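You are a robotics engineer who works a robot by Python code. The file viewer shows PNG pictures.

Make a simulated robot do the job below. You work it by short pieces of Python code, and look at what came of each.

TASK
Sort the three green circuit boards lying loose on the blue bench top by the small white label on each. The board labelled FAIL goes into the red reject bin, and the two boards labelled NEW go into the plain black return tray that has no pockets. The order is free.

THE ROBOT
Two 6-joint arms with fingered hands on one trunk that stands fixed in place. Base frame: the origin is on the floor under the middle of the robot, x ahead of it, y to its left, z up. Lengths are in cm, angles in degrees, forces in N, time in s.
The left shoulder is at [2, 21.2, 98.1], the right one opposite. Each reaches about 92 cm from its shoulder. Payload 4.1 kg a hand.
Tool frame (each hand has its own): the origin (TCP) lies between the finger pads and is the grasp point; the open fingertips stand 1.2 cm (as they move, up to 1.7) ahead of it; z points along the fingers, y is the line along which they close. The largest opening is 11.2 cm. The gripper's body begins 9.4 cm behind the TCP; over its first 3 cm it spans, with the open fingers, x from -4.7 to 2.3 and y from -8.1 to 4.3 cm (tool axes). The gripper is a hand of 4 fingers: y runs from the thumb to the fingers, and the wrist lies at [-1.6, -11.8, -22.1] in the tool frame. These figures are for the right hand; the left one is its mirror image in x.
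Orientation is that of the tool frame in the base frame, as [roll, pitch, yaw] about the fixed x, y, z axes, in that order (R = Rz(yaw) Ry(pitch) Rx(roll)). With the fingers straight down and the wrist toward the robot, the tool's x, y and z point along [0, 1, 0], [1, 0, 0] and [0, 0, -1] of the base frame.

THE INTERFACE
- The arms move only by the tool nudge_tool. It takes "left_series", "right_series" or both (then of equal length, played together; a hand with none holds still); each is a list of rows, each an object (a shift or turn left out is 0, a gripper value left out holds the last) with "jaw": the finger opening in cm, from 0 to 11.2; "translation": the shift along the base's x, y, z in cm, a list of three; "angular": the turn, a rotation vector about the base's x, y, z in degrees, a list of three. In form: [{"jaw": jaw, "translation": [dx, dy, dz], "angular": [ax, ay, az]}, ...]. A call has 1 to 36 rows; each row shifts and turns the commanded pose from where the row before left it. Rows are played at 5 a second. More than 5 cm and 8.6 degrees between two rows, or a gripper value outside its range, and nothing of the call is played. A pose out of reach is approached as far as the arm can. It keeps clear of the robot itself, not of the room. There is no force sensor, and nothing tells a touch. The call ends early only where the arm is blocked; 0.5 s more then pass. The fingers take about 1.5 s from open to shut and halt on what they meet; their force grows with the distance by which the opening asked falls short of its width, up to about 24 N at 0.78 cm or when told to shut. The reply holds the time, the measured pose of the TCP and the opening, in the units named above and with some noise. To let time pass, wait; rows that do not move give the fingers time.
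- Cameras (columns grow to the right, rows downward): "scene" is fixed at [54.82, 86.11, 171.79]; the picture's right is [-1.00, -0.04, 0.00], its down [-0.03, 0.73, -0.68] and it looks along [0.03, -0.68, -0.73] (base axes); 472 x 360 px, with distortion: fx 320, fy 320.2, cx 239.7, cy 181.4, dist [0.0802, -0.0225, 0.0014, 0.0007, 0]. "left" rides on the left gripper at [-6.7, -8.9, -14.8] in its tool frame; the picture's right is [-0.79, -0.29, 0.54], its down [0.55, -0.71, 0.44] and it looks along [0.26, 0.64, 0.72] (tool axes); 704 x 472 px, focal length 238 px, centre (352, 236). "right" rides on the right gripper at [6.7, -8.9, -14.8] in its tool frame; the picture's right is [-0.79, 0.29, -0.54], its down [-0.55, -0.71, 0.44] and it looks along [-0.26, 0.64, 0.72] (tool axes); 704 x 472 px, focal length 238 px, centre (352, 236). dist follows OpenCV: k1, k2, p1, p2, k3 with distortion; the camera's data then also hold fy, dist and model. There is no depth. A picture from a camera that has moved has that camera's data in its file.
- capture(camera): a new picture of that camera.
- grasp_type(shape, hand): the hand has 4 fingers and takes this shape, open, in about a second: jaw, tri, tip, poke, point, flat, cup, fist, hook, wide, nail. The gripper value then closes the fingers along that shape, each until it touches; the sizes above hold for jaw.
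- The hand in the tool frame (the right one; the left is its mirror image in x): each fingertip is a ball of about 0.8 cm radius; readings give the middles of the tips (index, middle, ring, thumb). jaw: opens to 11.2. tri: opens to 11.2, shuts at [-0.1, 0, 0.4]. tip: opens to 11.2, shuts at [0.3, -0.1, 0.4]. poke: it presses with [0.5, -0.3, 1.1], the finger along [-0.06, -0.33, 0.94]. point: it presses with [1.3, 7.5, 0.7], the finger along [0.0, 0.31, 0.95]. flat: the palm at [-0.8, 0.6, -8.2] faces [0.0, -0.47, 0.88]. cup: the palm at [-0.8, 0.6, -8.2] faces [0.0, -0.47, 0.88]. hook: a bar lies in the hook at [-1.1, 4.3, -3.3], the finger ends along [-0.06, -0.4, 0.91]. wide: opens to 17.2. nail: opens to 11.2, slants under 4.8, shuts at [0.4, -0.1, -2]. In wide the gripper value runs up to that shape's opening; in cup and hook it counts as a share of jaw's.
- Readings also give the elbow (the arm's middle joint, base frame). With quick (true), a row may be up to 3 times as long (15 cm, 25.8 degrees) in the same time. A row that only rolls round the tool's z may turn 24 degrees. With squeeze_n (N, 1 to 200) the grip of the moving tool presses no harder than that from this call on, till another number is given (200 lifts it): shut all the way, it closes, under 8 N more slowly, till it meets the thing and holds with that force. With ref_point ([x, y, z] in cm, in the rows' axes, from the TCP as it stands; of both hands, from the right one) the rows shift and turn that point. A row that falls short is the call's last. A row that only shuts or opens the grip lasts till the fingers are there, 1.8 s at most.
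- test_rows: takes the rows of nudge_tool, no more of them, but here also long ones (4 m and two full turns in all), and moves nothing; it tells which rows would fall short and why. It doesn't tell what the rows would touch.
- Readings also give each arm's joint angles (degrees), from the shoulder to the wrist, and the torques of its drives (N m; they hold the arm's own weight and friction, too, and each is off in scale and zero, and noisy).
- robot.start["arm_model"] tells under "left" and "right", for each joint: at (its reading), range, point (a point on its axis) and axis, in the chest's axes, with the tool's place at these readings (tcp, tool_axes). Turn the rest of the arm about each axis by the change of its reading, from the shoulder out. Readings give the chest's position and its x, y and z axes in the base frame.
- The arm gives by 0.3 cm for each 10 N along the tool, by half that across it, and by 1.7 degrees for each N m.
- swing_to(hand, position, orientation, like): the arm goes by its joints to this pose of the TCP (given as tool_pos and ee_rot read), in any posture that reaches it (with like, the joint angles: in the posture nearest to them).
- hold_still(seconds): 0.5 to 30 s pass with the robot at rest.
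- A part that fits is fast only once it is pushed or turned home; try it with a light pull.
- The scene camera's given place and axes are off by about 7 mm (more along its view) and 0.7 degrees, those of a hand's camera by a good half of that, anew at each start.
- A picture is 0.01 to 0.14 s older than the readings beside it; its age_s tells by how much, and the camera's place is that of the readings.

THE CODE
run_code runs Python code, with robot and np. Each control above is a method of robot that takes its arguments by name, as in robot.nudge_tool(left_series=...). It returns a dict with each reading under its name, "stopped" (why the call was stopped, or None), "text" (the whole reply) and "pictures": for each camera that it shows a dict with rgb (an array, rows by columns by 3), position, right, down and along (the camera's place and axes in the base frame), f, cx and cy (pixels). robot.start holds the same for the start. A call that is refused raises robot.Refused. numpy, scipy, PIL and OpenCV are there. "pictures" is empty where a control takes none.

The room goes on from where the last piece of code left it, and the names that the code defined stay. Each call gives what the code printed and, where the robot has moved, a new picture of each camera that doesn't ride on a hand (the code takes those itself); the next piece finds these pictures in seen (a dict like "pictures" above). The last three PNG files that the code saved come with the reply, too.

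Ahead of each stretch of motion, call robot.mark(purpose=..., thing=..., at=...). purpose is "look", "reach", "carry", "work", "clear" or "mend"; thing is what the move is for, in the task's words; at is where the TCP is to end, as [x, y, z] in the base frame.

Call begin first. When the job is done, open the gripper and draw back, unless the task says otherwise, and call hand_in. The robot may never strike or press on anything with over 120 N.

Request:
begin()

```text
The code runs in /workdir/runs/start0.
time: 0.0
left_tool_pos: [39.96, 23.6, 123.03]
left_ee_rot: [180.0, 0.0, 100.2]
left_grip_width: 11.18
left_shape: jaw
left_fingertips: [[-1.27, 6.25, 0.42], [1.1, 6.46, 0.37], [3.42, 6.36, 0.01], [0.04, -6.35, 0.17]]
left_joint angles: [-37.8, -3.7, 0.0, 94.7, -42.9, 75.4, 47.4]
left_joint torques: [-2.47, -3.33, -0.3, -6.91, -1.55, -0.71, 0.02]
left_elbow: [2.83, 33.18, 133.51]
right_tool_pos: [50.31, -14.48, 112.71]
right_ee_rot: [179.9, 0.0, 100.1]
right_grip_width: 11.15
right_shape: jaw
right_fingertips: [[1.19, 6.33, 0.33], [-1.1, 6.4, 0.38], [-3.4, 6.4, 0.02], [0.06, -6.37, 0.26]]
right_joint angles: [-29.7, 11.4, 0.0, 97.7, -36.4, 48.5, 32.1]
right_joint torques: [-3.97, -8.69, 0.25, -7.81, -1.13, -1.01, -0.01]
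right_elbow: [11.33, -28.36, 133.42]
chest position: [0.05, 0.08, 98.08]
chest axes: [[1.0, 0.0, 0.0], [0.0, 1.0, 0.0], [0.0, 0.0, 1.0]]
at 0 s; pictures: scene
```

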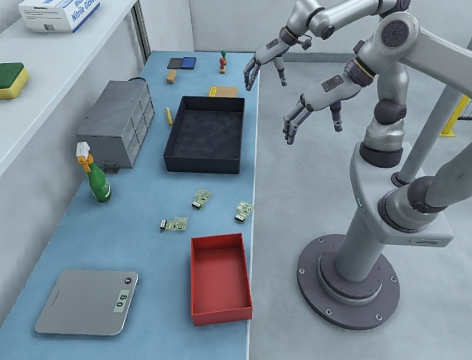

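```python
import numpy as np, cv2
from PIL import Image
print(robot.start.keys())
print(robot.start['arm_model'])
P={}
for c in ['scene','left','right']:
    r=robot.capture(camera=c)
    p=r['pictures'][c]; P[c]=p
    print(c,{k:v for k,v in p.items() if k!='rgb'})
    im=Image.fromarray(p['rgb'])
    im=im.resize((im.width*(3 if c=='scene' else 2),im.height*(3 if c=='scene' else 2)),Image.BICUBIC)
    im.save(f'{c}0.png')
print(r['text'])
```

```text
dict_keys(['stopped', 'text', 'time', 'left_tool_pos', 'left_ee_rot', 'left_grip_width', 'left_shape', 'left_fingertips', 'left_joint angles', 'left_joint torques', 'left_elbow', 'right_tool_pos', 'right_ee_rot', 'right_grip_width', 'right_shape', 'right_fingertips', 'right_joint angles', 'right_joint torques', 'right_elbow', 'chest position', 'chest axes', 'pictures', 'arm_model'])
{'left': {'at': [-37.76, -3.74, 0.0, 94.71, -42.86, 75.45, 47.35], 'range': [[-129.0, 129.0], [-84.0, 118.0], [0.0, 0.0], [2.0, 147.0], [-164.0, 164.0], [-115.0, 115.0], [-172.0, 172.0]], 'point': [[2.0, 15.66, -15.14], [2.0, 21.19, 0.0], [1.42, 25.43, 10.31], [2.95, 33.32, 35.37], [10.1, 29.31, 40.53], [28.06, 23.04, 47.01], [32.2, 23.79, 41.42]], 'axis': [[0.0, 0.3429, 0.9394], [0.6123, 0.7427, -0.2711], [0.0, 0.0, 0.0], [0.6123, 0.7427, -0.2711], [-0.7905, 0.5809, -0.194], [0.4579, 0.771, 0.4426], [-0.5923, -0.1067, 0.7986]], 'slides': [False, False, False, False, False, False, False], 'tcp': [39.98, 23.51, 24.87], 'tool_axes': [[-0.1773, 0.9842, -0.0001], [0.9842, 0.1773, 0.0], [0.0001, 0.0, -1.0]]}, 'right': {'at': [-29.73, 11.41, 0.0, 97.71, -36.39, 48.51, 32.1], 'range': [[-129.0, 129.0], [-84.0, 118.0], [0.0, 0.0], [2.0, 147.0], [-164.0, 164.0], [-115.0, 115.0], [-172.0, 172.0]], 'point': [[2.0, -15.66, -15.14], [2.0, -21.19, 0.0], [3.92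, -23.92, 10.66], [11.49, -28.37, 35.46], [19.89, -24.03, 37.56], [39.11, -18.22, 36.75], [43.26, -17.47, 31.16]], 'axis': [[0.0, 0.3429, -0.9394], [-0.4959, 0.8157, 0.2978], [0.0, 0.0, 0.0], [-0.4959, 0.8157, 0.2978], [0.8205, 0.5524, -0.1471], [-0.568, 0.7584, -0.3198], [0.5923, 0.1068, -0.7986]], 'slides': [False, False, False, False, False, False, False], 'tcp': [50.46, -14.5, 14.62], 'tool_axes': [[-0.1774, 0.9841, 0.0], [0.9841, 0.1774, 0.0001], [0.0001, 0.0, -1.0]]}}
scene {'position': array([ 54.82,  86.11, 171.79]), 'right': array([-0.9991, -0.0433,  0.    ]), 'down': array([-0.0317,  0.7323, -0.6803]), 'along': array([ 0.0294, -0.6797, -0.7329]), 'f': 320.0, 'cx': 239.7, 'cy': 181.4, 'fy': 320.2, 'dist': array([ 0.0802, -0.0225,  0.0014,  0.0007,  0.    ]), 'model': 'radial', 'age_s': 0.085}
left {'position': array([ 32.29,  15.33, 137.78]), 'right': array([-0.1421, -0.8295, -0.5401]), 'down': array([-0.7973,  0.4192, -0.4343]), 'along': array([ 0.5866,  0.3688, -0.721 ]), 'f': 238.2, 'cx': 352.0, 'cy': 236.0, 'age_s': 0.043}
right {'position': array([ 40.54,  -9.43, 127.54]), 'right': array([ 0.4233, -0.7285,  0.5386]), 'down': array([-0.6007, -0.6708, -0.4351]), 'along': array([ 0.6782, -0.1394, -0.7215]), 'f': 238.2, 'cx': 352.0, 'cy': 236.0, 'age_s': 0.032}
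taken
at 0 s; pictures: scene0.png, left0.png, right0.png
```

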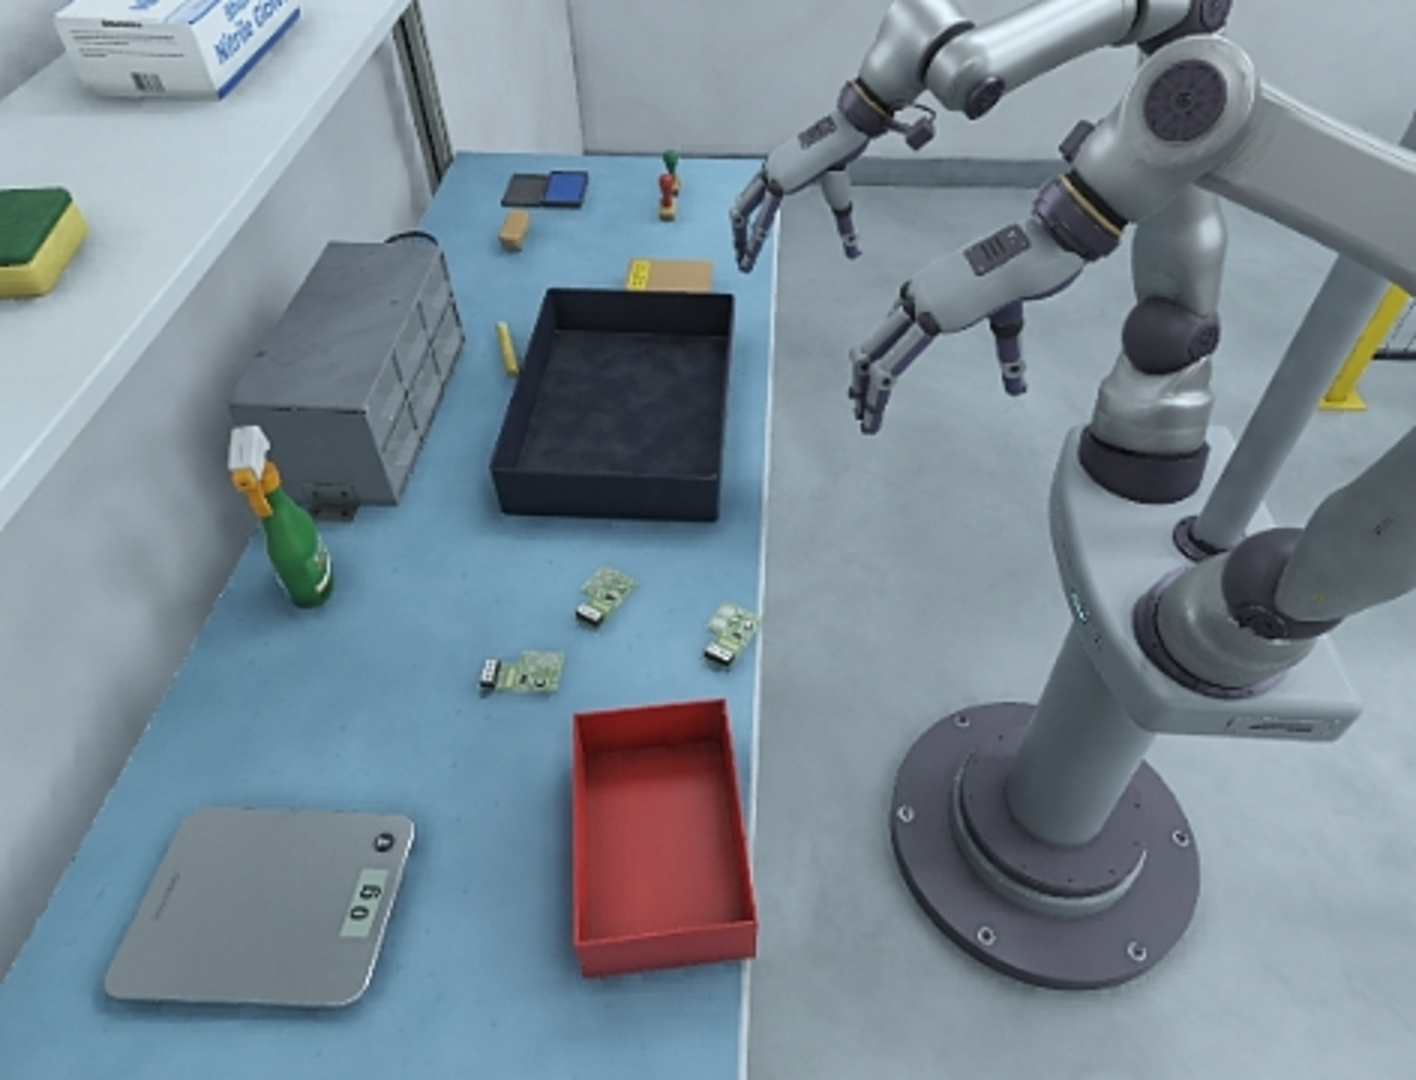

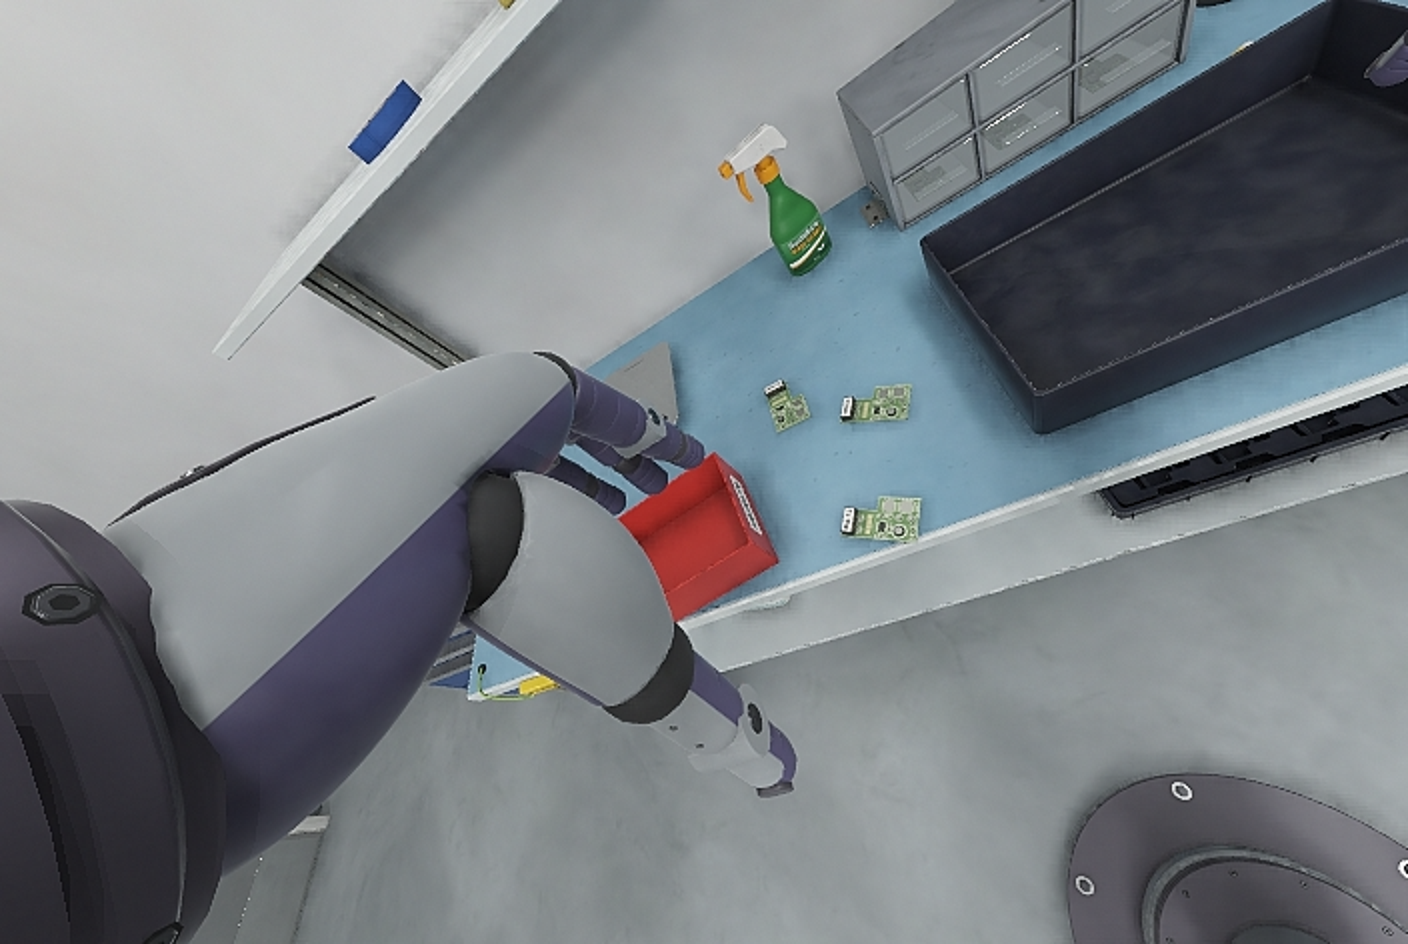

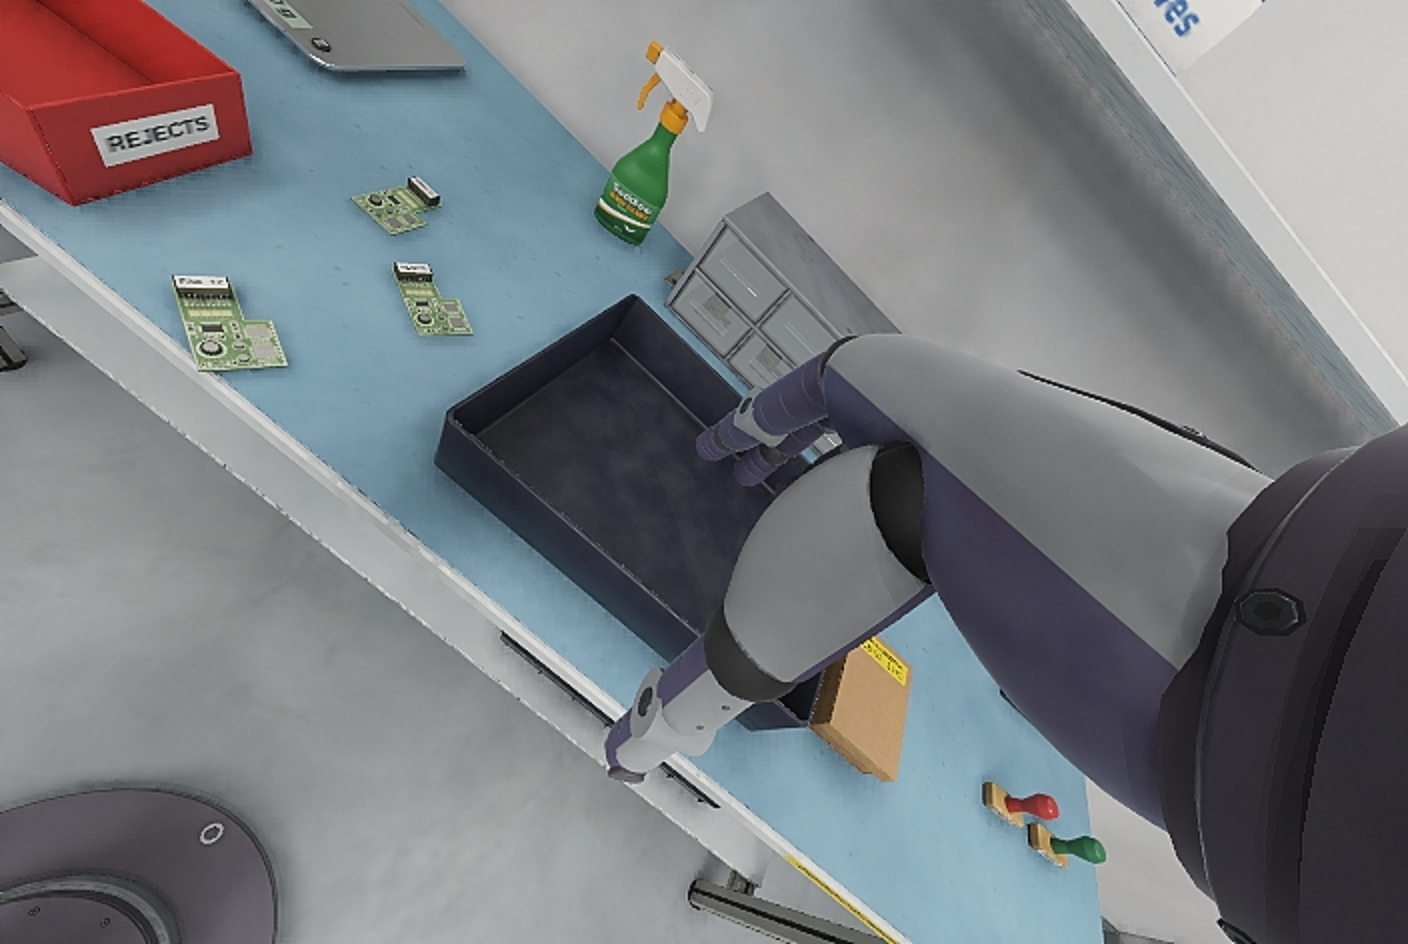

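```python
def avg(c,n=6):
    ps=[robot.capture(camera=c)['pictures'][c] for _ in range(n)]
    p=dict(ps[0]); p['rgb']=np.mean([q['rgb'].astype(float) for q in ps],0).astype(np.uint8)
    for k in ['position','right','down','along']: p[k]=np.mean([q[k] for q in ps],0)
    return p
def crop(p,x0,y0,x1,y1,s,name=None,grid=10):
    im=Image.fromarray(p['rgb'][y0:y1,x0:x1]).resize(((x1-x0)*s,(y1-y0)*s),Image.BICUBIC)
    a=np.array(im)
    if grid:
        for x in range((x0+grid-1)//grid*grid,x1,grid):
            X=int((x-x0+.5)*s); cv2.line(a,(X,0),(X,8),(255,255,0),1); cv2.putText(a,str(x),(X-10,20),0,0.35,(255,255,0),1)
        for y in range((y0+grid-1)//grid*grid,y1,grid):
            Y=int((y-y0+.5)*s); cv2.line(a,(0,Y),(8,Y),(255,255,0),1); cv2.putText(a,str(y),(10,Y+4),0,0.35,(255,255,0),1)
    if name: Image.fromarray(a).save(name)
    return a
for c in P: P[c]=avg(c)
crop(P['scene'],150,180,270,240,10,'a.png');
crop(P['left'],370,180,480,280,10,'b.png');
crop(P['right'],75,80,245,195,8,'c.png');
```

```text
at 0 s; pictures: a.png, b.png, c.png
```

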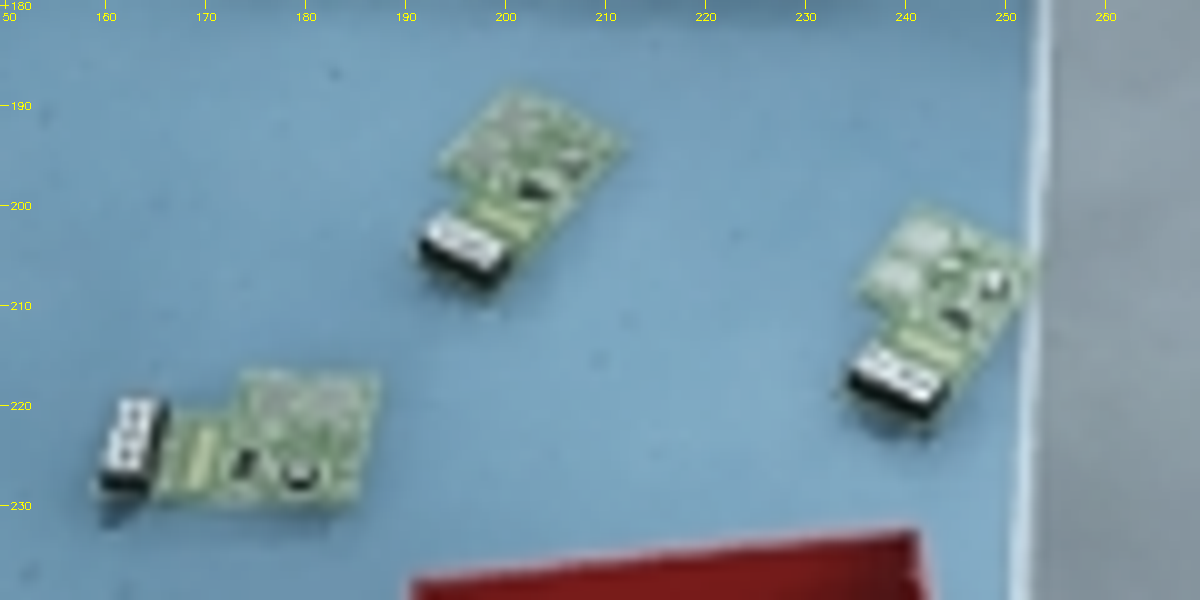

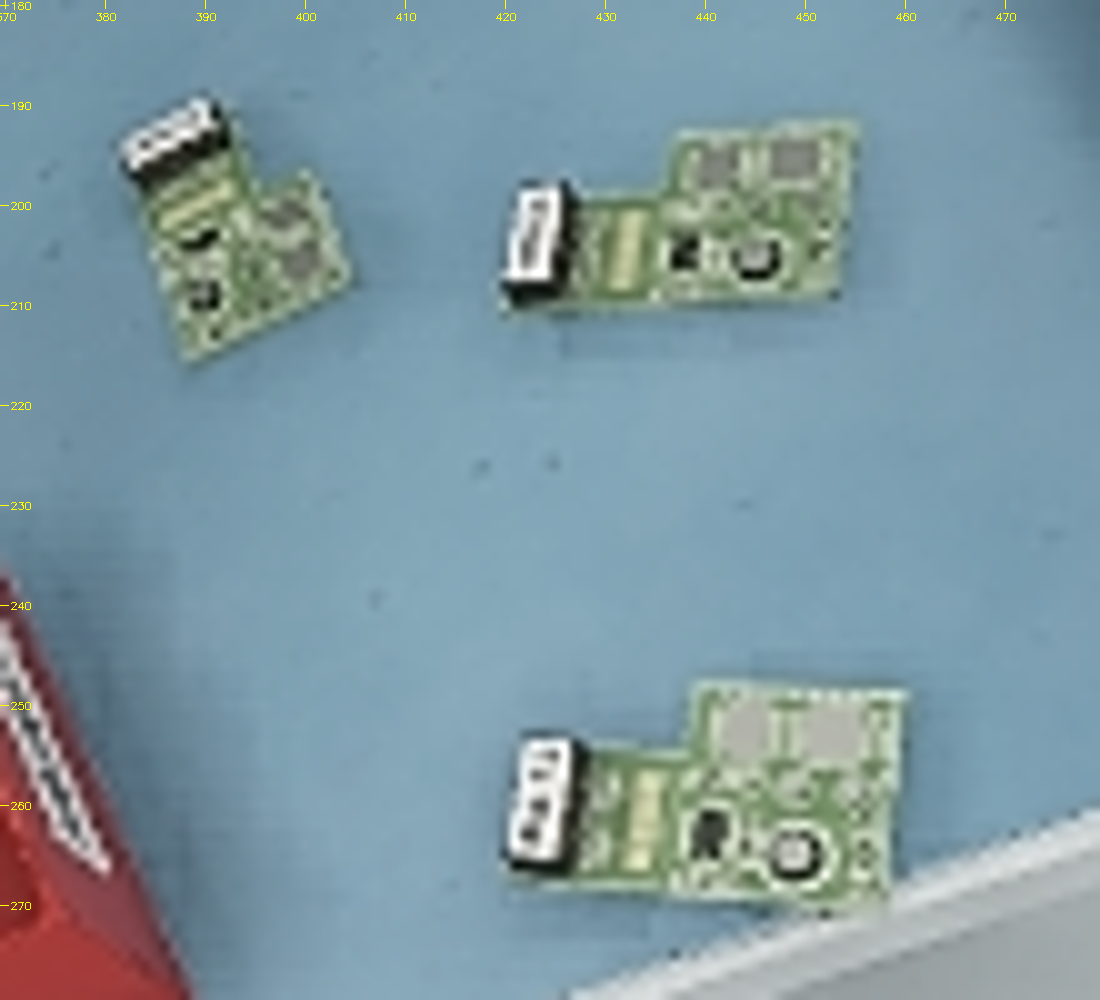

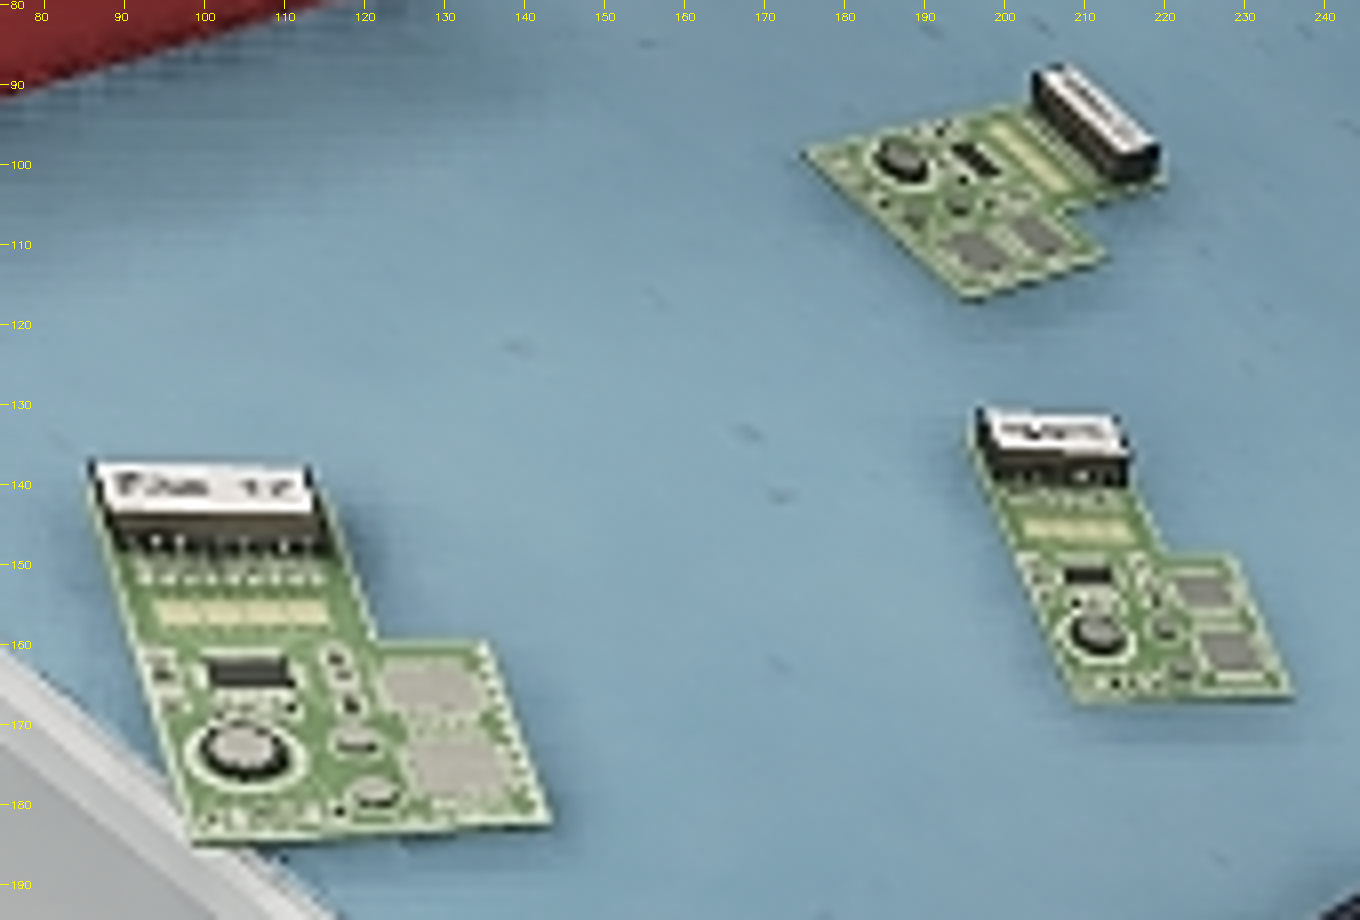

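```python
def ray(p,u,v):
    if 'dist' in p:
        K=np.array([[p['f'],0,p['cx']],[0,p['fy'],p['cy']],[0,0,1]])
        x,y=cv2.undistortPoints(np.array([[[u,v]]],float),K,p['dist'])[0,0]
    else: x,y=(u-p['cx'])/p['f'],(v-p['cy'])/p['f']
    d=p['along']+x*p['right']+y*p['down']
    return p['position'],d/np.linalg.norm(d)
def proj(p,X):
    d=np.array(X,float)-p['position']; z=d@p['along']; x=d@p['right']/z; y=d@p['down']/z
    if 'dist' in p:
        K=np.array([[p['f'],0,p['cx']],[0,p['fy'],p['cy']],[0,0,1]])
        return cv2.projectPoints(np.array([[x,y,1.]]),np.zeros(3),np.zeros(3),K,p['dist'])[0][0,0]
    return np.array([p['cx']+p['f']*x,p['cy']+p['f']*y])
def tri(*obs):
    A=np.zeros((3,3));b=np.zeros(3);R=[]
    for p,(u,v) in obs:
        o,d=ray(p,u,v);M=np.eye(3)-np.outer(d,d);A+=M;b+=M@o;R.append((o,M))
    X=np.linalg.solve(A,b)
    return X.round(2),[round(np.linalg.norm(M@(X-o)),2) for o,M in R]
def onz(p,uv,z):
    o,d=ray(p,*uv); return o+d*(z-o[2])/d[2]
S,L,Rr=P['scene'],P['left'],P['right']
fs=lambda X,Y:(150+X/10,180+Y/10)
fl=lambda X,Y:(370+X/10,180+Y/10)
fr=lambda X,Y:(75+X/8,80+Y/8)
pts={'A1':((1040,262),(888,915),(192,845)),'A2':((922,203),(908,688),(553,823)),'A3':((858,290),(693,679),(487,641)),'Al':((897,375),(538,800),(203,487)),
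'B1':((630,145),(838,298),(1073,702)),'B2':((518,86),(860,120),(1297,698)),'B3':((437,165),(677,131),(1233,553)),'Bl':((466,241),(535,235),(1052,431)),
'C1':((357,503),(186,364),(800,153)),'C2':((380,372),(354,278),(968,302)),'C3':((243,368),(311,170),(1112,260)),'Cl':((131,437),(168,138),(1095,108))}
for k,(s,l,r) in pts.items():
    print(k,tri((S,fs(*s)),(L,fl(*l)),(Rr,fr(*r))),tri((L,fl(*l)),(Rr,fr(*r))))
```

```text
A1 (array([52.87, 17.92, 85.7 ]), [np.float64(0.23), np.float64(0.43), np.float64(0.28)]) (array([53.28, 18.41, 84.43]), [np.float64(0.02), np.float64(0.02)])
A2 (array([57.26, 15.54, 85.91]), [np.float64(0.28), np.float64(0.45), np.float64(0.39)]) (array([58.  , 15.99, 84.49]), [np.float64(0.04), np.float64(0.04)])
A3 (array([59.29, 19.54, 86.05]), [np.float64(0.3), np.float64(0.52), np.float64(0.44)]) (array([60.18, 20.17, 84.48]), [np.float64(0.12), np.float64(0.12)])
Al (array([57.65, 23.7 , 86.9 ]), [np.float64(0.22), np.float64(0.45), np.float64(0.37)]) (array([58.33, 24.39, 85.53]), [np.float64(0.06), np.float64(0.06)])
B1 (array([67.57, 13.14, 85.72]), [np.float64(0.19), np.float64(0.36), np.float64(0.3)]) (array([68.41, 13.46, 84.55]), [np.float64(0.0), np.float64(0.0)])
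B2 (array([71.92, 10.69, 85.93]), [np.float64(0.26), np.float64(0.46), np.float64(0.4)]) (array([73.19, 11.02, 84.4 ]), [np.float64(0.01), np.float64(0.01)])
B3 (array([74.12, 14.64, 86.06]), [np.float64(0.17), np.float64(0.38), np.float64(0.29)]) (array([75.09, 15.01, 84.89]), [np.float64(0.08), np.float64(0.08)])
Bl (array([72.41, 18.78, 87.  ]), [np.float64(0.18), np.float64(0.41), np.float64(0.31)]) (array([73.38, 19.28, 85.78]), [np.float64(0.08), np.float64(0.08)])
C1 (array([74.62, 28.75, 85.92]), [np.float64(0.21), np.float64(0.53), np.float64(0.43)]) (array([75.89, 29.68, 84.36]), [np.float64(0.18), np.float64(0.18)])
C2 (array([74.68, 23.59, 85.92]), [np.float64(0.21), np.float64(0.49), np.float64(0.39)]) (array([75.82, 24.29, 84.5 ]), [np.float64(0.17), np.float64(0.17)])
C3 (array([79.18, 23.61, 85.83]), [np.float64(0.26), np.float64(0.53), np.float64(0.39)]) (array([80.56, 24.41, 84.23]), [np.float64(0.09), np.float64(0.09)])
Cl (array([81.98, 27.11, 86.85]), [np.float64(0.19), np.float64(0.42), np.float64(0.32)]) (array([83.16, 27.82, 85.63]), [np.float64(0.1), np.float64(0.1)])
at 0 s; pictures: none, as the robot has not moved
```

```python
crop(S,150,85,270,185,10,'a.png');
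crop(L,330,0,704,300,4,'b.png',20);
crop(Rr,0,0,420,380,3,'c.png',20);
```

```text
at 0 s; pictures: a.png, b.png, c.png
```

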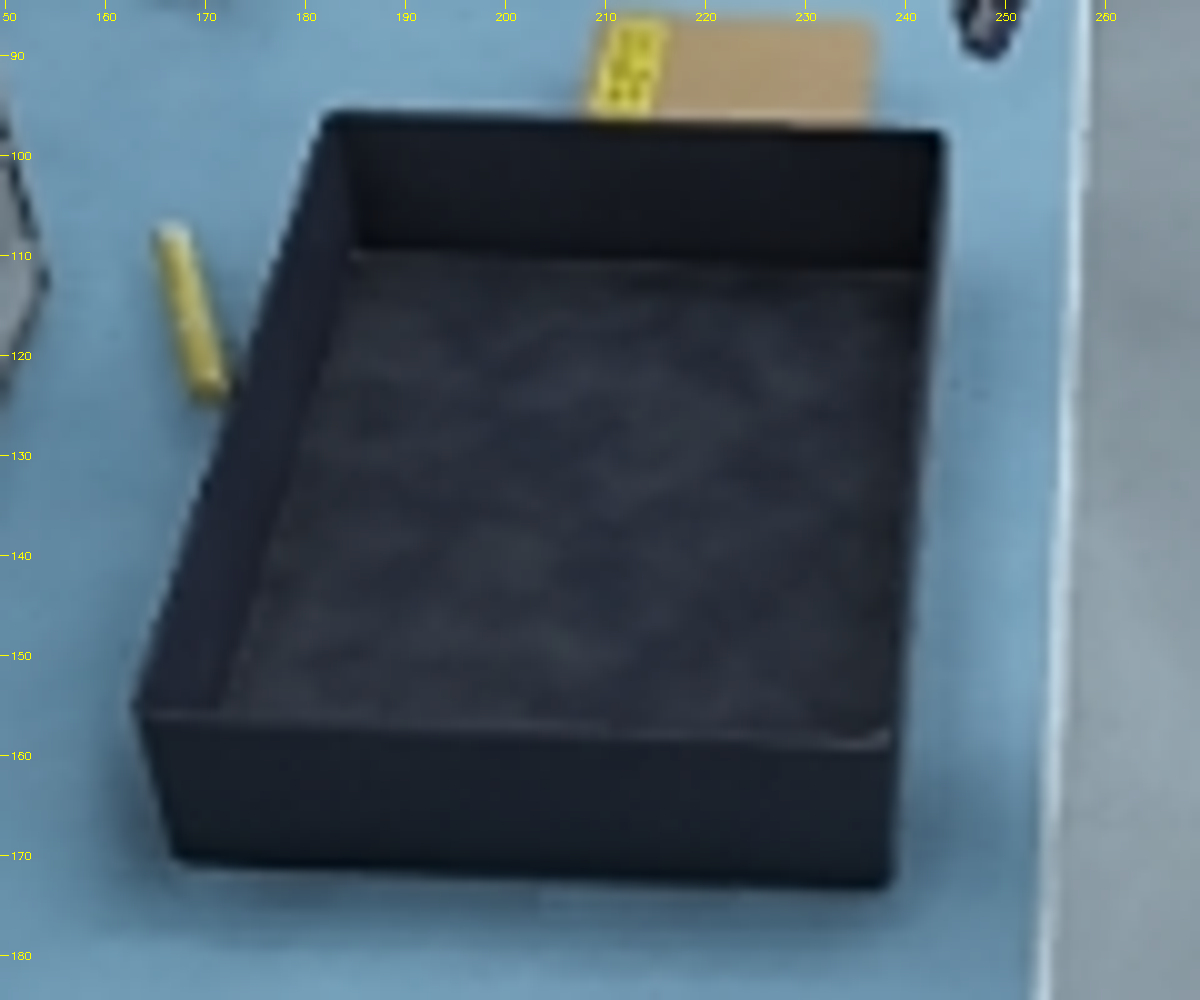

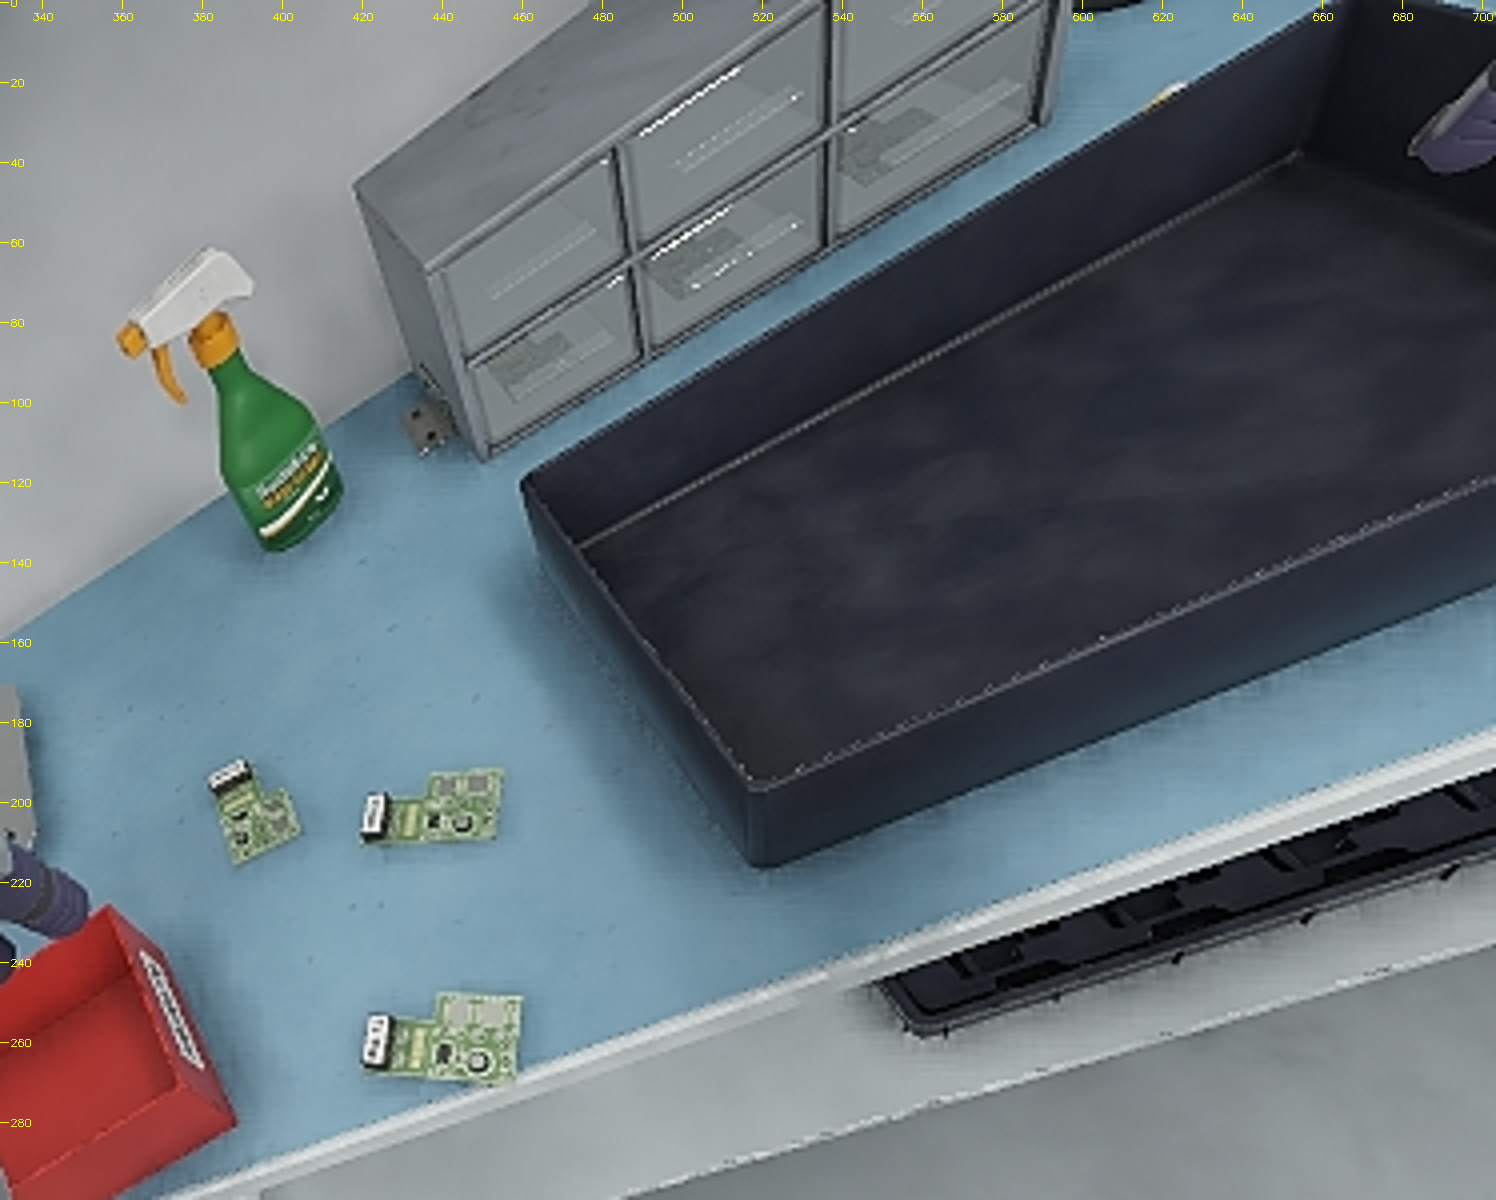

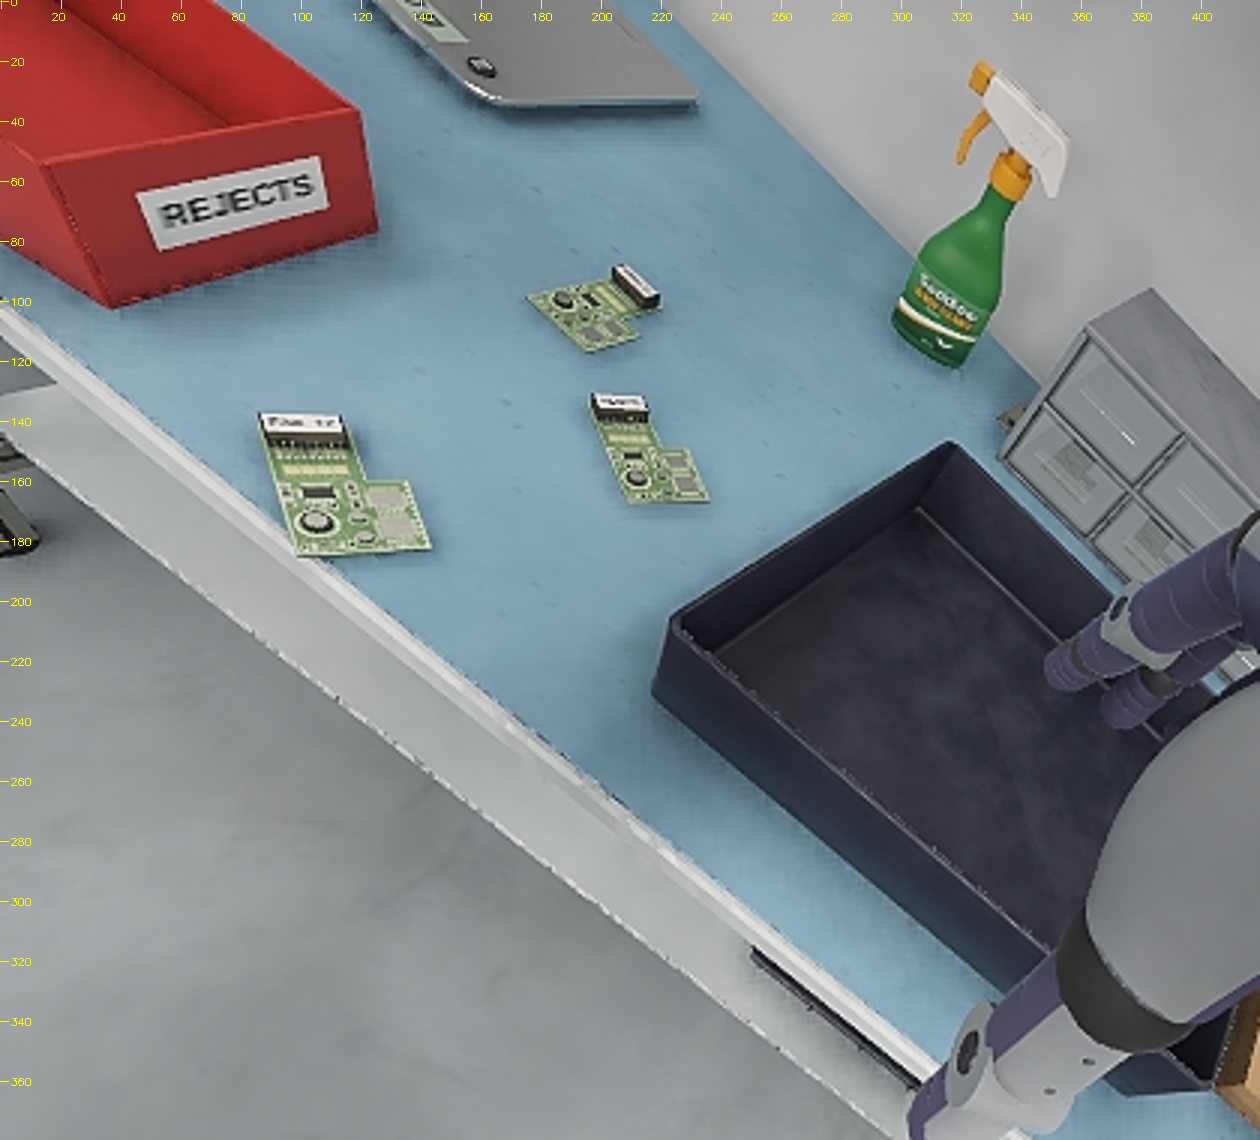

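```python
from scipy.optimize import least_squares
from scipy.spatial.transform import Rotation as Rot
obs={}
for k,(s,l,r) in pts.items(): obs[k]={'S':fs(*s),'L':fl(*l),'R':fr(*r)}
obs['T1']={'S':(239.3,159.5),'L':(519.3,197.5),'R':(224,206.7)}
obs['T2']={'S':(163.5,156.2),'L':(460.3,120.8),'R':(316.7,147.3)}
obs['T3f']={'S':(185.3,110.4),'L':(654.5,38.8)}
obs['R1']={'S':(191.1,238),'L':(357,226.3),'R':(119.3,36.3)}
obs['R2']={'S':(241.8,233.1),'R':(15,54.3)}
obs['R2b']={'L':(389.3,281),'R':(37.3,102.7)}
obs['K1']={'L':(418.8,46.8),'R':(384,96),'S':(77,135)}
obs['K2']={'L':(437,67),'R':(361.7,109.3),'S':(122,136.3)}
obs['K3']={'L':(451,115.8),'R':(333.3,152.7),'S':(132.7,168)}
cams={'S':S,'L':L,'R':Rr}
for c,uv,n in [('S',(962/3,719/3),'s1'),('S',(905/3,814/3),'s2'),('S',(986/3,935/3),'s3'),('S',(1136/3,951/3),'s4'),('S',(1181/3,837/3),'s5'),('L',(1181/2,791/2),'l1'),('L',(1085/2,885/2),'l2'),('R',(211/2,833/2),'r1')]:
    print(n,onz(cams[c],uv,2.5).round(1))
obs['b1']={'S':(962/3,719/3),'L':(1181/2,791/2),'R':(211/2,833/2)}
obs['b2']={'S':(905/3,814/3),'L':(1085/2,885/2)}
def adj(p,d):
    q=dict(p);R=Rot.from_rotvec(np.radians(d[3:])).as_matrix()
    q['position']=p['position']+d[:3]
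    for k in ['right','down','along']: q[k]=R@p[k]
    return q
names=list(obs)
X0=np.array([tri(*[(cams[c],uv) for c,uv in obs[n].items()])[0] for n in names])
flat=[n for n in names if n[0] in 'ABC' and n[1] in '123']
def res(x):
    D=x[:18].reshape(3,6);X=x[20:].reshape(-1,3);r=[]
    cc={c:adj(cams[c],D[i]) for i,c in enumerate('SLR')}
    r+=list(D[0]/0.6)+list(D[1]/0.35)+list(D[2]/0.35)
    for n,Xi in zip(names,X):
        for c,uv in obs[n].items(): r+=list((proj(cc[c],Xi)-np.array(uv)+(0.5*0 if c=='S' else 0))/0.6)
        if n in flat: r.append((Xi[2]-x[18])/0.05)
    bs=[onz(cc['S'],np.array(uv)/3,x[19]) for uv in [(962,719),(905,814),(986,935),(1136,951),(1181,837)]]
    rr=np.array([np.hypot(*b[:2]) for b in bs]); r+=list((rr-rr.mean())/0.4)
    r+=[(X[names.index(b)][2]-x[19])/0.3 for b in ['b1','b2']]; r.append((x[19]-2.5)/1.5)
    return np.array(r)
sol=least_squares(res,np.r_[np.zeros(18),85.5,2.5,X0.ravel()],loss='soft_l1')
print(sol.x[:18].reshape(3,6).round(2),sol.x[18:20],sol.cost)
print('sd',np.sqrt(np.diag(np.linalg.inv(sol.jac.T@sol.jac)))[18:23])
XX=dict(zip(names,sol.x[20:].reshape(-1,3)))
for n in names: print(n,XX[n].round(2))
Sc=adj(S,sol.x[:6]);Lc=adj(L,sol.x[6:12]);Rc=adj(Rr,sol.x[12:18])
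for n,uv,z in [('bin',(583/3,945/3),XX['R1'][2]),('bin',(755/3,922/3),XX['R1'][2]),('tray',(182.7,96.3),XX['T1'][2]),('tray',(244.3,98.2),XX['T1'][2]),('bottle',(310/3,592/3),85.3)]: print(n,onz(Sc,uv,z).round(1))
```

```text
s1 [  9.9 -24.4   2.5]
s2 [23.4 -2.8  2.5]
s3 [11.7 18.8  2.5]
s4 [-13.   19.9   2.5]
s5 [-26.5  -1.2   2.5]
l1 [24.5 -0.4  2.5]
l2 [13.  21.4  2.5]
r1 [23.8 -1.2  2.5]
[[-0.04  0.53  0.88  0.06  0.18  0.51]
 [ 0.05 -0.19 -0.44 -1.84  0.2   0.1 ]
 [-0.32 -1.28  0.03 -0.63 -0.06  0.01]] [84.32265236  8.06222272] 193.8810050925995
sd [0.92414403 1.95816661 0.3909649  0.64567178 0.92452405]
A1 [52.97 16.55 84.32]
A2 [57.64 14.16 84.33]
A3 [59.73 18.27 84.33]
Al [57.89 22.45 85.41]
B1 [68.13 11.7  84.32]
B2 [72.78  9.22 84.32]
B3 [74.95 13.32 84.34]
Bl [73.06 17.53 85.46]
C1 [75.22 27.63 84.31]
C2 [75.32 22.4  84.32]
C3 [79.9  22.41 84.31]
Cl [82.86 26.1  85.14]
T1 [59.51  1.25 92.14]
T2 [87.02  1.03 91.91]
T3f [ 86.63 -39.1   85.39]
R1 [71.47 35.   91.19]
R2 [56.93 32.46 91.32]
R2b [56.82 32.45 83.77]
K1 [1.162e+02 6.000e-02 9.995e+01]
K2 [1.0051e+02 9.0000e-02 9.9880e+01]
K3 [100.84  -0.3   84.02]
b1 [24.39 -4.18  8.21]
b2 [13.73 16.48  8.18]
bin [67.3 56.8 91.2]
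bin [53.2 54.3 91.2]
tray [ 86.8 -38.6  92.1]
tray [ 59.  -38.8  92.1]
bottle [106.1  16.   85.3]
at 0 s; pictures: none, as the robot has not moved
```

```python
obs['b1']={'S':(905/3,814/3),'L':(1181/2,791/2),'R':(211/2,833/2)}
obs['b2']={'S':(986/3,935/3),'L':(1085/2,885/2)}
X0=np.array([tri(*[(cams[c],uv) for c,uv in obs[n].items()])[0] for n in names])
sol=least_squares(res,np.r_[np.zeros(18),85.5,2.5,X0.ravel()],loss='soft_l1')
print(sol.x[:18].reshape(3,6).round(2),sol.x[18:20],sol.cost)
print('sd',np.sqrt(np.diag(np.linalg.inv(sol.jac.T@sol.jac)))[18:23])
XX=dict(zip(names,sol.x[20:].reshape(-1,3)))
for n in names: print(n,XX[n].round(2))
Sc=adj(S,sol.x[:6]);Lc=adj(L,sol.x[6:12]);Rc=adj(Rr,sol.x[12:18])
for n,uv,z in [('bin',(583/3,945/3),XX['R1'][2]),('bin',(755/3,922/3),XX['R1'][2]),('tray',(182.7,96.3),XX['T1'][2]),('tray',(244.3,98.2),XX['T1'][2]),('bottle',(310/3,592/3),85.3)]: print(n,onz(Sc,uv,z).round(1))
AM=robot.start['arm_model'];CH=np.array(robot.start['chest position'])
def fk(q,h='left'):
    m=AM[h];R=np.eye(3);t=np.zeros(3);js=[]
    for i in range(7):
        a=np.array(m['axis'][i]);p=np.array(m['point'][i]);js.append(R@p+t+CH)
        if np.linalg.norm(a)<.5: continue
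        Ri=Rot.from_rotvec(a/np.linalg.norm(a)*np.radians(q[i]-m['at'][i])).as_matrix()
        t=t+R@(p-Ri@p);R=R@Ri
    T=np.array(m['tool_axes']).T
    return R@np.array(m['tcp'])+t+CH,R@T,np.array(js)
IDX=[0,1,3,4,5,6]
def ik(p,R,q0,h='left'):
    rg=np.array(AM[h]['range'])[IDX]
    def f(x):
        q=np.zeros(7);q[IDX]=x;pp,RR,_=fk(q,h)
        return np.r_[pp-p,np.degrees(Rot.from_matrix(RR@R.T).as_rotvec())*.5]
    s=least_squares(f,np.clip(np.array(q0)[IDX],rg[:,0]+.01,rg[:,1]-.01),bounds=(rg[:,0],rg[:,1]))
    q=np.zeros(7);q[IDX]=s.x;return q,np.linalg.norm(s.fun)
def Rd(yaw): return Rot.from_euler('xyz',[180,0,yaw],degrees=True).as_matrix()
q0=robot.start['left_joint angles']
print(fk(q0)[:2])
for n,p,yaw in [('A',(56.3,21.3,87),62),('B',(71.2,16.4,87),62),('C',(79,26.8,87),180),('C',(79,26.8,87),0),('Cc',(82,26.8,86),90),('bin',(62,45,88),90),('tray',(66,-8,88),62),('tray',(66,-16,88),50)]:
    q,e=ik(np.array(p),Rd(yaw),q0);print(n,yaw,q.round(0),round(e,2))
```

```text
[[ 0.02  0.48  0.09  0.16 -0.08  0.23]
 [ 0.23 -0.09 -0.01 -0.18  0.2   0.05]
 [-0.27  0.04 -0.1   0.33 -0.2  -0.14]] [85.3813004   5.12836289] 14.35713991441671
sd [0.47337967 1.34914467 0.31598332 0.26391668 0.47471228]
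A1 [52.99 18.12 85.38]
A2 [57.57 15.76 85.38]
A3 [59.66 19.83 85.39]
Al [57.9  23.98 86.44]
B1 [67.88 13.31 85.37]
B2 [72.41 10.85 85.38]
B3 [74.62 14.89 85.39]
Bl [72.81 19.05 86.51]
C1 [75.04 29.09 85.38]
C2 [75.1  23.9  85.38]
C3 [79.61 23.89 85.37]
Cl [82.45 27.46 86.39]
T1 [59.31  2.85 92.85]
T2 [86.39  2.62 92.67]
T3f [ 85.92 -36.68  85.16]
R1 [71.35 36.27 92.38]
R2 [56.99 33.85 92.37]
R2b [56.93 34.03 84.85]
K1 [115.02   1.44 100.62]
K2 [ 99.62   1.5  100.51]
K3 [99.91  1.45 84.99]
b1 [24.39 -0.59  5.12]
b2 [13.1  20.78  5.16]
bin [67.3 57.6 92.4]
bin [53.5 55.2 92.4]
tray [ 86.  -36.2  92.9]
tray [ 58.7 -36.1  92.9]
bottle [105.8  16.4  85.3]
(array([ 40.0646486 ,  23.54397089, 122.96386164]), array([[-1.76953031e-01,  9.84261893e-01,  1.12192669e-03],
       [ 9.84262394e-01,  1.76953270e-01, -4.47686780e-05],
       [-3.24862657e-04,  9.97928347e-04, -9.99999375e-01]]))
A 62 [ -4.  30.   0. 109. -16.   9. -14.] 0.0
B 62 [ -8.  53.   0.  63.  -9.  32. -20.] 0.0
C 180 [-10.  78.   0.  23. -58.  83. 107.] 7.08
C 0 [  4.  72.   0.  10.  15.  84. -94.] 11.68
Cc 90 [ -2.  75.   0.  19. -24.  48.   5.] 2.21
bin 90 [ 16.  35.   0.  83. -16.  22. -10.] 0.0
tray 62 [-29.  58.   0.  73. -39.  25.  28.] 0.0
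tray 50 [-34.  70.   0.  48. -18.  38.   1.] 0.0
at 0 s; pictures: none, as the robot has not moved
```

```python
from scipy.spatial.transform import Slerp
from scipy.interpolate import CubicSpline
def RR(e): return Rot.from_euler('xyz',e,degrees=True).as_matrix()
rs=[robot.capture(camera='left') for _ in range(4)]
print(rs[0].keys())
cmd={'p':np.array([40.0,23.58,123.0]),'R':Rd(100.2),'jaw':11.2}
def plan(way,n=None,jaw=None,vmax=4.0,wmax=7.0,jaw_span=(0,1)):
    # way: list of (pos,R); smooth curve through them, eased at both ends
    ps=[cmd['p']]+[np.array(w[0],float) for w in way];Rs=[cmd['R']]+[w[1] for w in way]
    seg=[max(np.linalg.norm(ps[i+1]-ps[i])/vmax,np.degrees(Rot.from_matrix(Rs[i+1]@Rs[i].T).magnitude())/wmax,1e-3) for i in range(len(way))]
    s=np.r_[0,np.cumsum(seg)]
    from scipy.interpolate import PchipInterpolator
    cs=PchipInterpolator(s,np.array(ps)) ;sl=Slerp(s,Rot.from_matrix(Rs))
    if n is None: n=max(2,int(np.ceil(s[-1]*1.35))+1)
    t=np.linspace(0,1,401);v=np.minimum(1,np.minimum(t,1-t)/0.25);v=v*v*(3-2*v)+0.02;c=np.r_[0,np.cumsum((v[1:]+v[:-1]))];c/=c[-1]
    ss=np.clip(np.interp(np.linspace(0,1,n+1),t,c)*s[-1],0,s[-1])
    pp=cs(ss);rr=sl(ss);rows=[]
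    for i in range(n):
        row={'translation':(pp[i+1]-pp[i]).tolist(),'angular':np.degrees((rr[i+1]*rr[i].inv()).as_rotvec()).tolist()}
        if jaw is not None:
            f=np.clip(((i+1)/n-jaw_span[0])/(jaw_span[1]-jaw_span[0]),0,1);row['jaw']=float(cmd['jaw']+(jaw-cmd['jaw'])*f)
        rows.append(row)
    return rows,pp,rr
def show(r):
    for k in ['stopped','time','left_tool_pos','left_ee_rot','left_grip_width','left_fingertips','left_joint angles','left_joint torques']: print(k,r.get(k))
def play(rows,**kw):
    global last
    last=robot.nudge_tool(left_series=rows,**kw)
    for w in rows:
        cmd['p']=cmd['p']+np.array(w.get('translation',[0,0,0]));cmd['R']=Rot.from_rotvec(np.radians(w.get('angular',[0,0,0]))).as_matrix()@cmd['R']
        if 'jaw' in w: cmd['jaw']=w['jaw']
    show(last);print('cmd',cmd['p'].round(2),Rot.from_matrix(cmd['R']).as_euler('xyz',degrees=True).round(1))
    return last
rows,pp,rr=plan([((56.6,22.3,96),Rd(62.8))],jaw=4.4)
q=q0
for p_,r_ in zip(pp,rr):
    q,e=ik(p_,r_.as_matrix(),q);print(p_.round(1),q.round(0),round(e,2))
t=robot.test_rows(left_series=rows);print(t['text'])
robot.mark(purpose='reach',thing='circuit board nearest the bench edge',at=[57,22.3,85])
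r=robot.grasp_type(shape='nail',hand='left');show(r)
play(rows)
V1=avg('left');V1['tcp']=last
Image.fromarray(V1['rgb']).resize((1408,944),Image.BICUBIC).save('a.png')
```

```text
dict_keys(['stopped', 'text', 'taken', 'pictures'])
[ 40.   23.6 123. ] [-38.  -4.   0.  95. -43.  76.  47.] 0.0
[ 40.2  23.6 122.7] [-37.  -4.   0.  95. -43.  75.  47.] 0.0
[ 41.1  23.5 121.2] [-35.  -3.   0.  97. -42.  70.  45.] 0.0
[ 42.8  23.4 118.4] [-31.  -3.   0. 101. -40.  63.  41.] 0.0
[ 44.6  23.2 115.5] [-27.  -1.   0. 104. -39.  55.  36.] 0.0
[ 46.5  23.1 112.5] [-23.   1.   0. 106. -37.  48.  31.] 0.0
[ 48.3  22.9 109.5] [-19.   4.   0. 107. -35.  41.  25.] 0.0
[ 50.1  22.8 106.5] [-16.   8.   0. 108. -32.  36.  18.] 0.0
[ 52.   22.7 103.5] [-13.  12.   0. 107. -28.  31.  10.] 0.0
[ 53.8  22.5 100.6] [-11.  16.   0. 105. -22.  28.   0.] 0.0
[55.5 22.4 97.8] [ -9.  20.   0. 102. -16.  26. -10.] 0.0
[56.4 22.3 96.3] [ -7.  23.   0. 100. -12.  26. -16.] 0.0
[56.6 22.3 96. ] [ -7.  23.   0.  99. -11.  26. -17.] 0.0
every row is in reach
left fingertips at the last pose, as now bent (base frame): [[61.6, 18.3, 95.5], [62.8, 20.3, 95.5], [63.8, 22.3, 95.9], [50.9, 25.2, 95.7]]
stopped None
time 0.9
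left_tool_pos [39.96, 23.6, 123.04]
left_ee_rot [180.0, 0.0, 100.2]
left_grip_width 10.81
left_fingertips [[-1.13, 6.15, 0.38], [1.04, -1.5, -3.33], [2.67, -1.91, -3.69], [0.04, -6.35, 0.17]]
left_joint angles [-37.8, -3.7, 0.0, 94.7, -42.9, 75.5, 47.4]
left_joint torques [-2.34, -3.3, -0.27, -6.91, -1.48, -0.7, 0.0]
stopped None
time 3.8
left_tool_pos [56.62, 22.33, 95.99]
left_ee_rot [179.8, -0.3, 62.9]
left_grip_width 4.35
left_fingertips [[-0.89, 2.82, -1.88], [1.13, -1.62, -3.64], [2.64, -2.04, -4.59], [-0.02, -2.81, -1.85]]
left_joint angles [-7.2, 23.4, 0.0, 99.5, -11.4, 25.3, -17.0]
left_joint torques [-5.92, -15.76, -0.3, -6.78, -0.76, -0.98, 0.05]
cmd [56.6 22.3 96. ] [180.    0.   62.8]
at 4 s; pictures: scene, a.png
```

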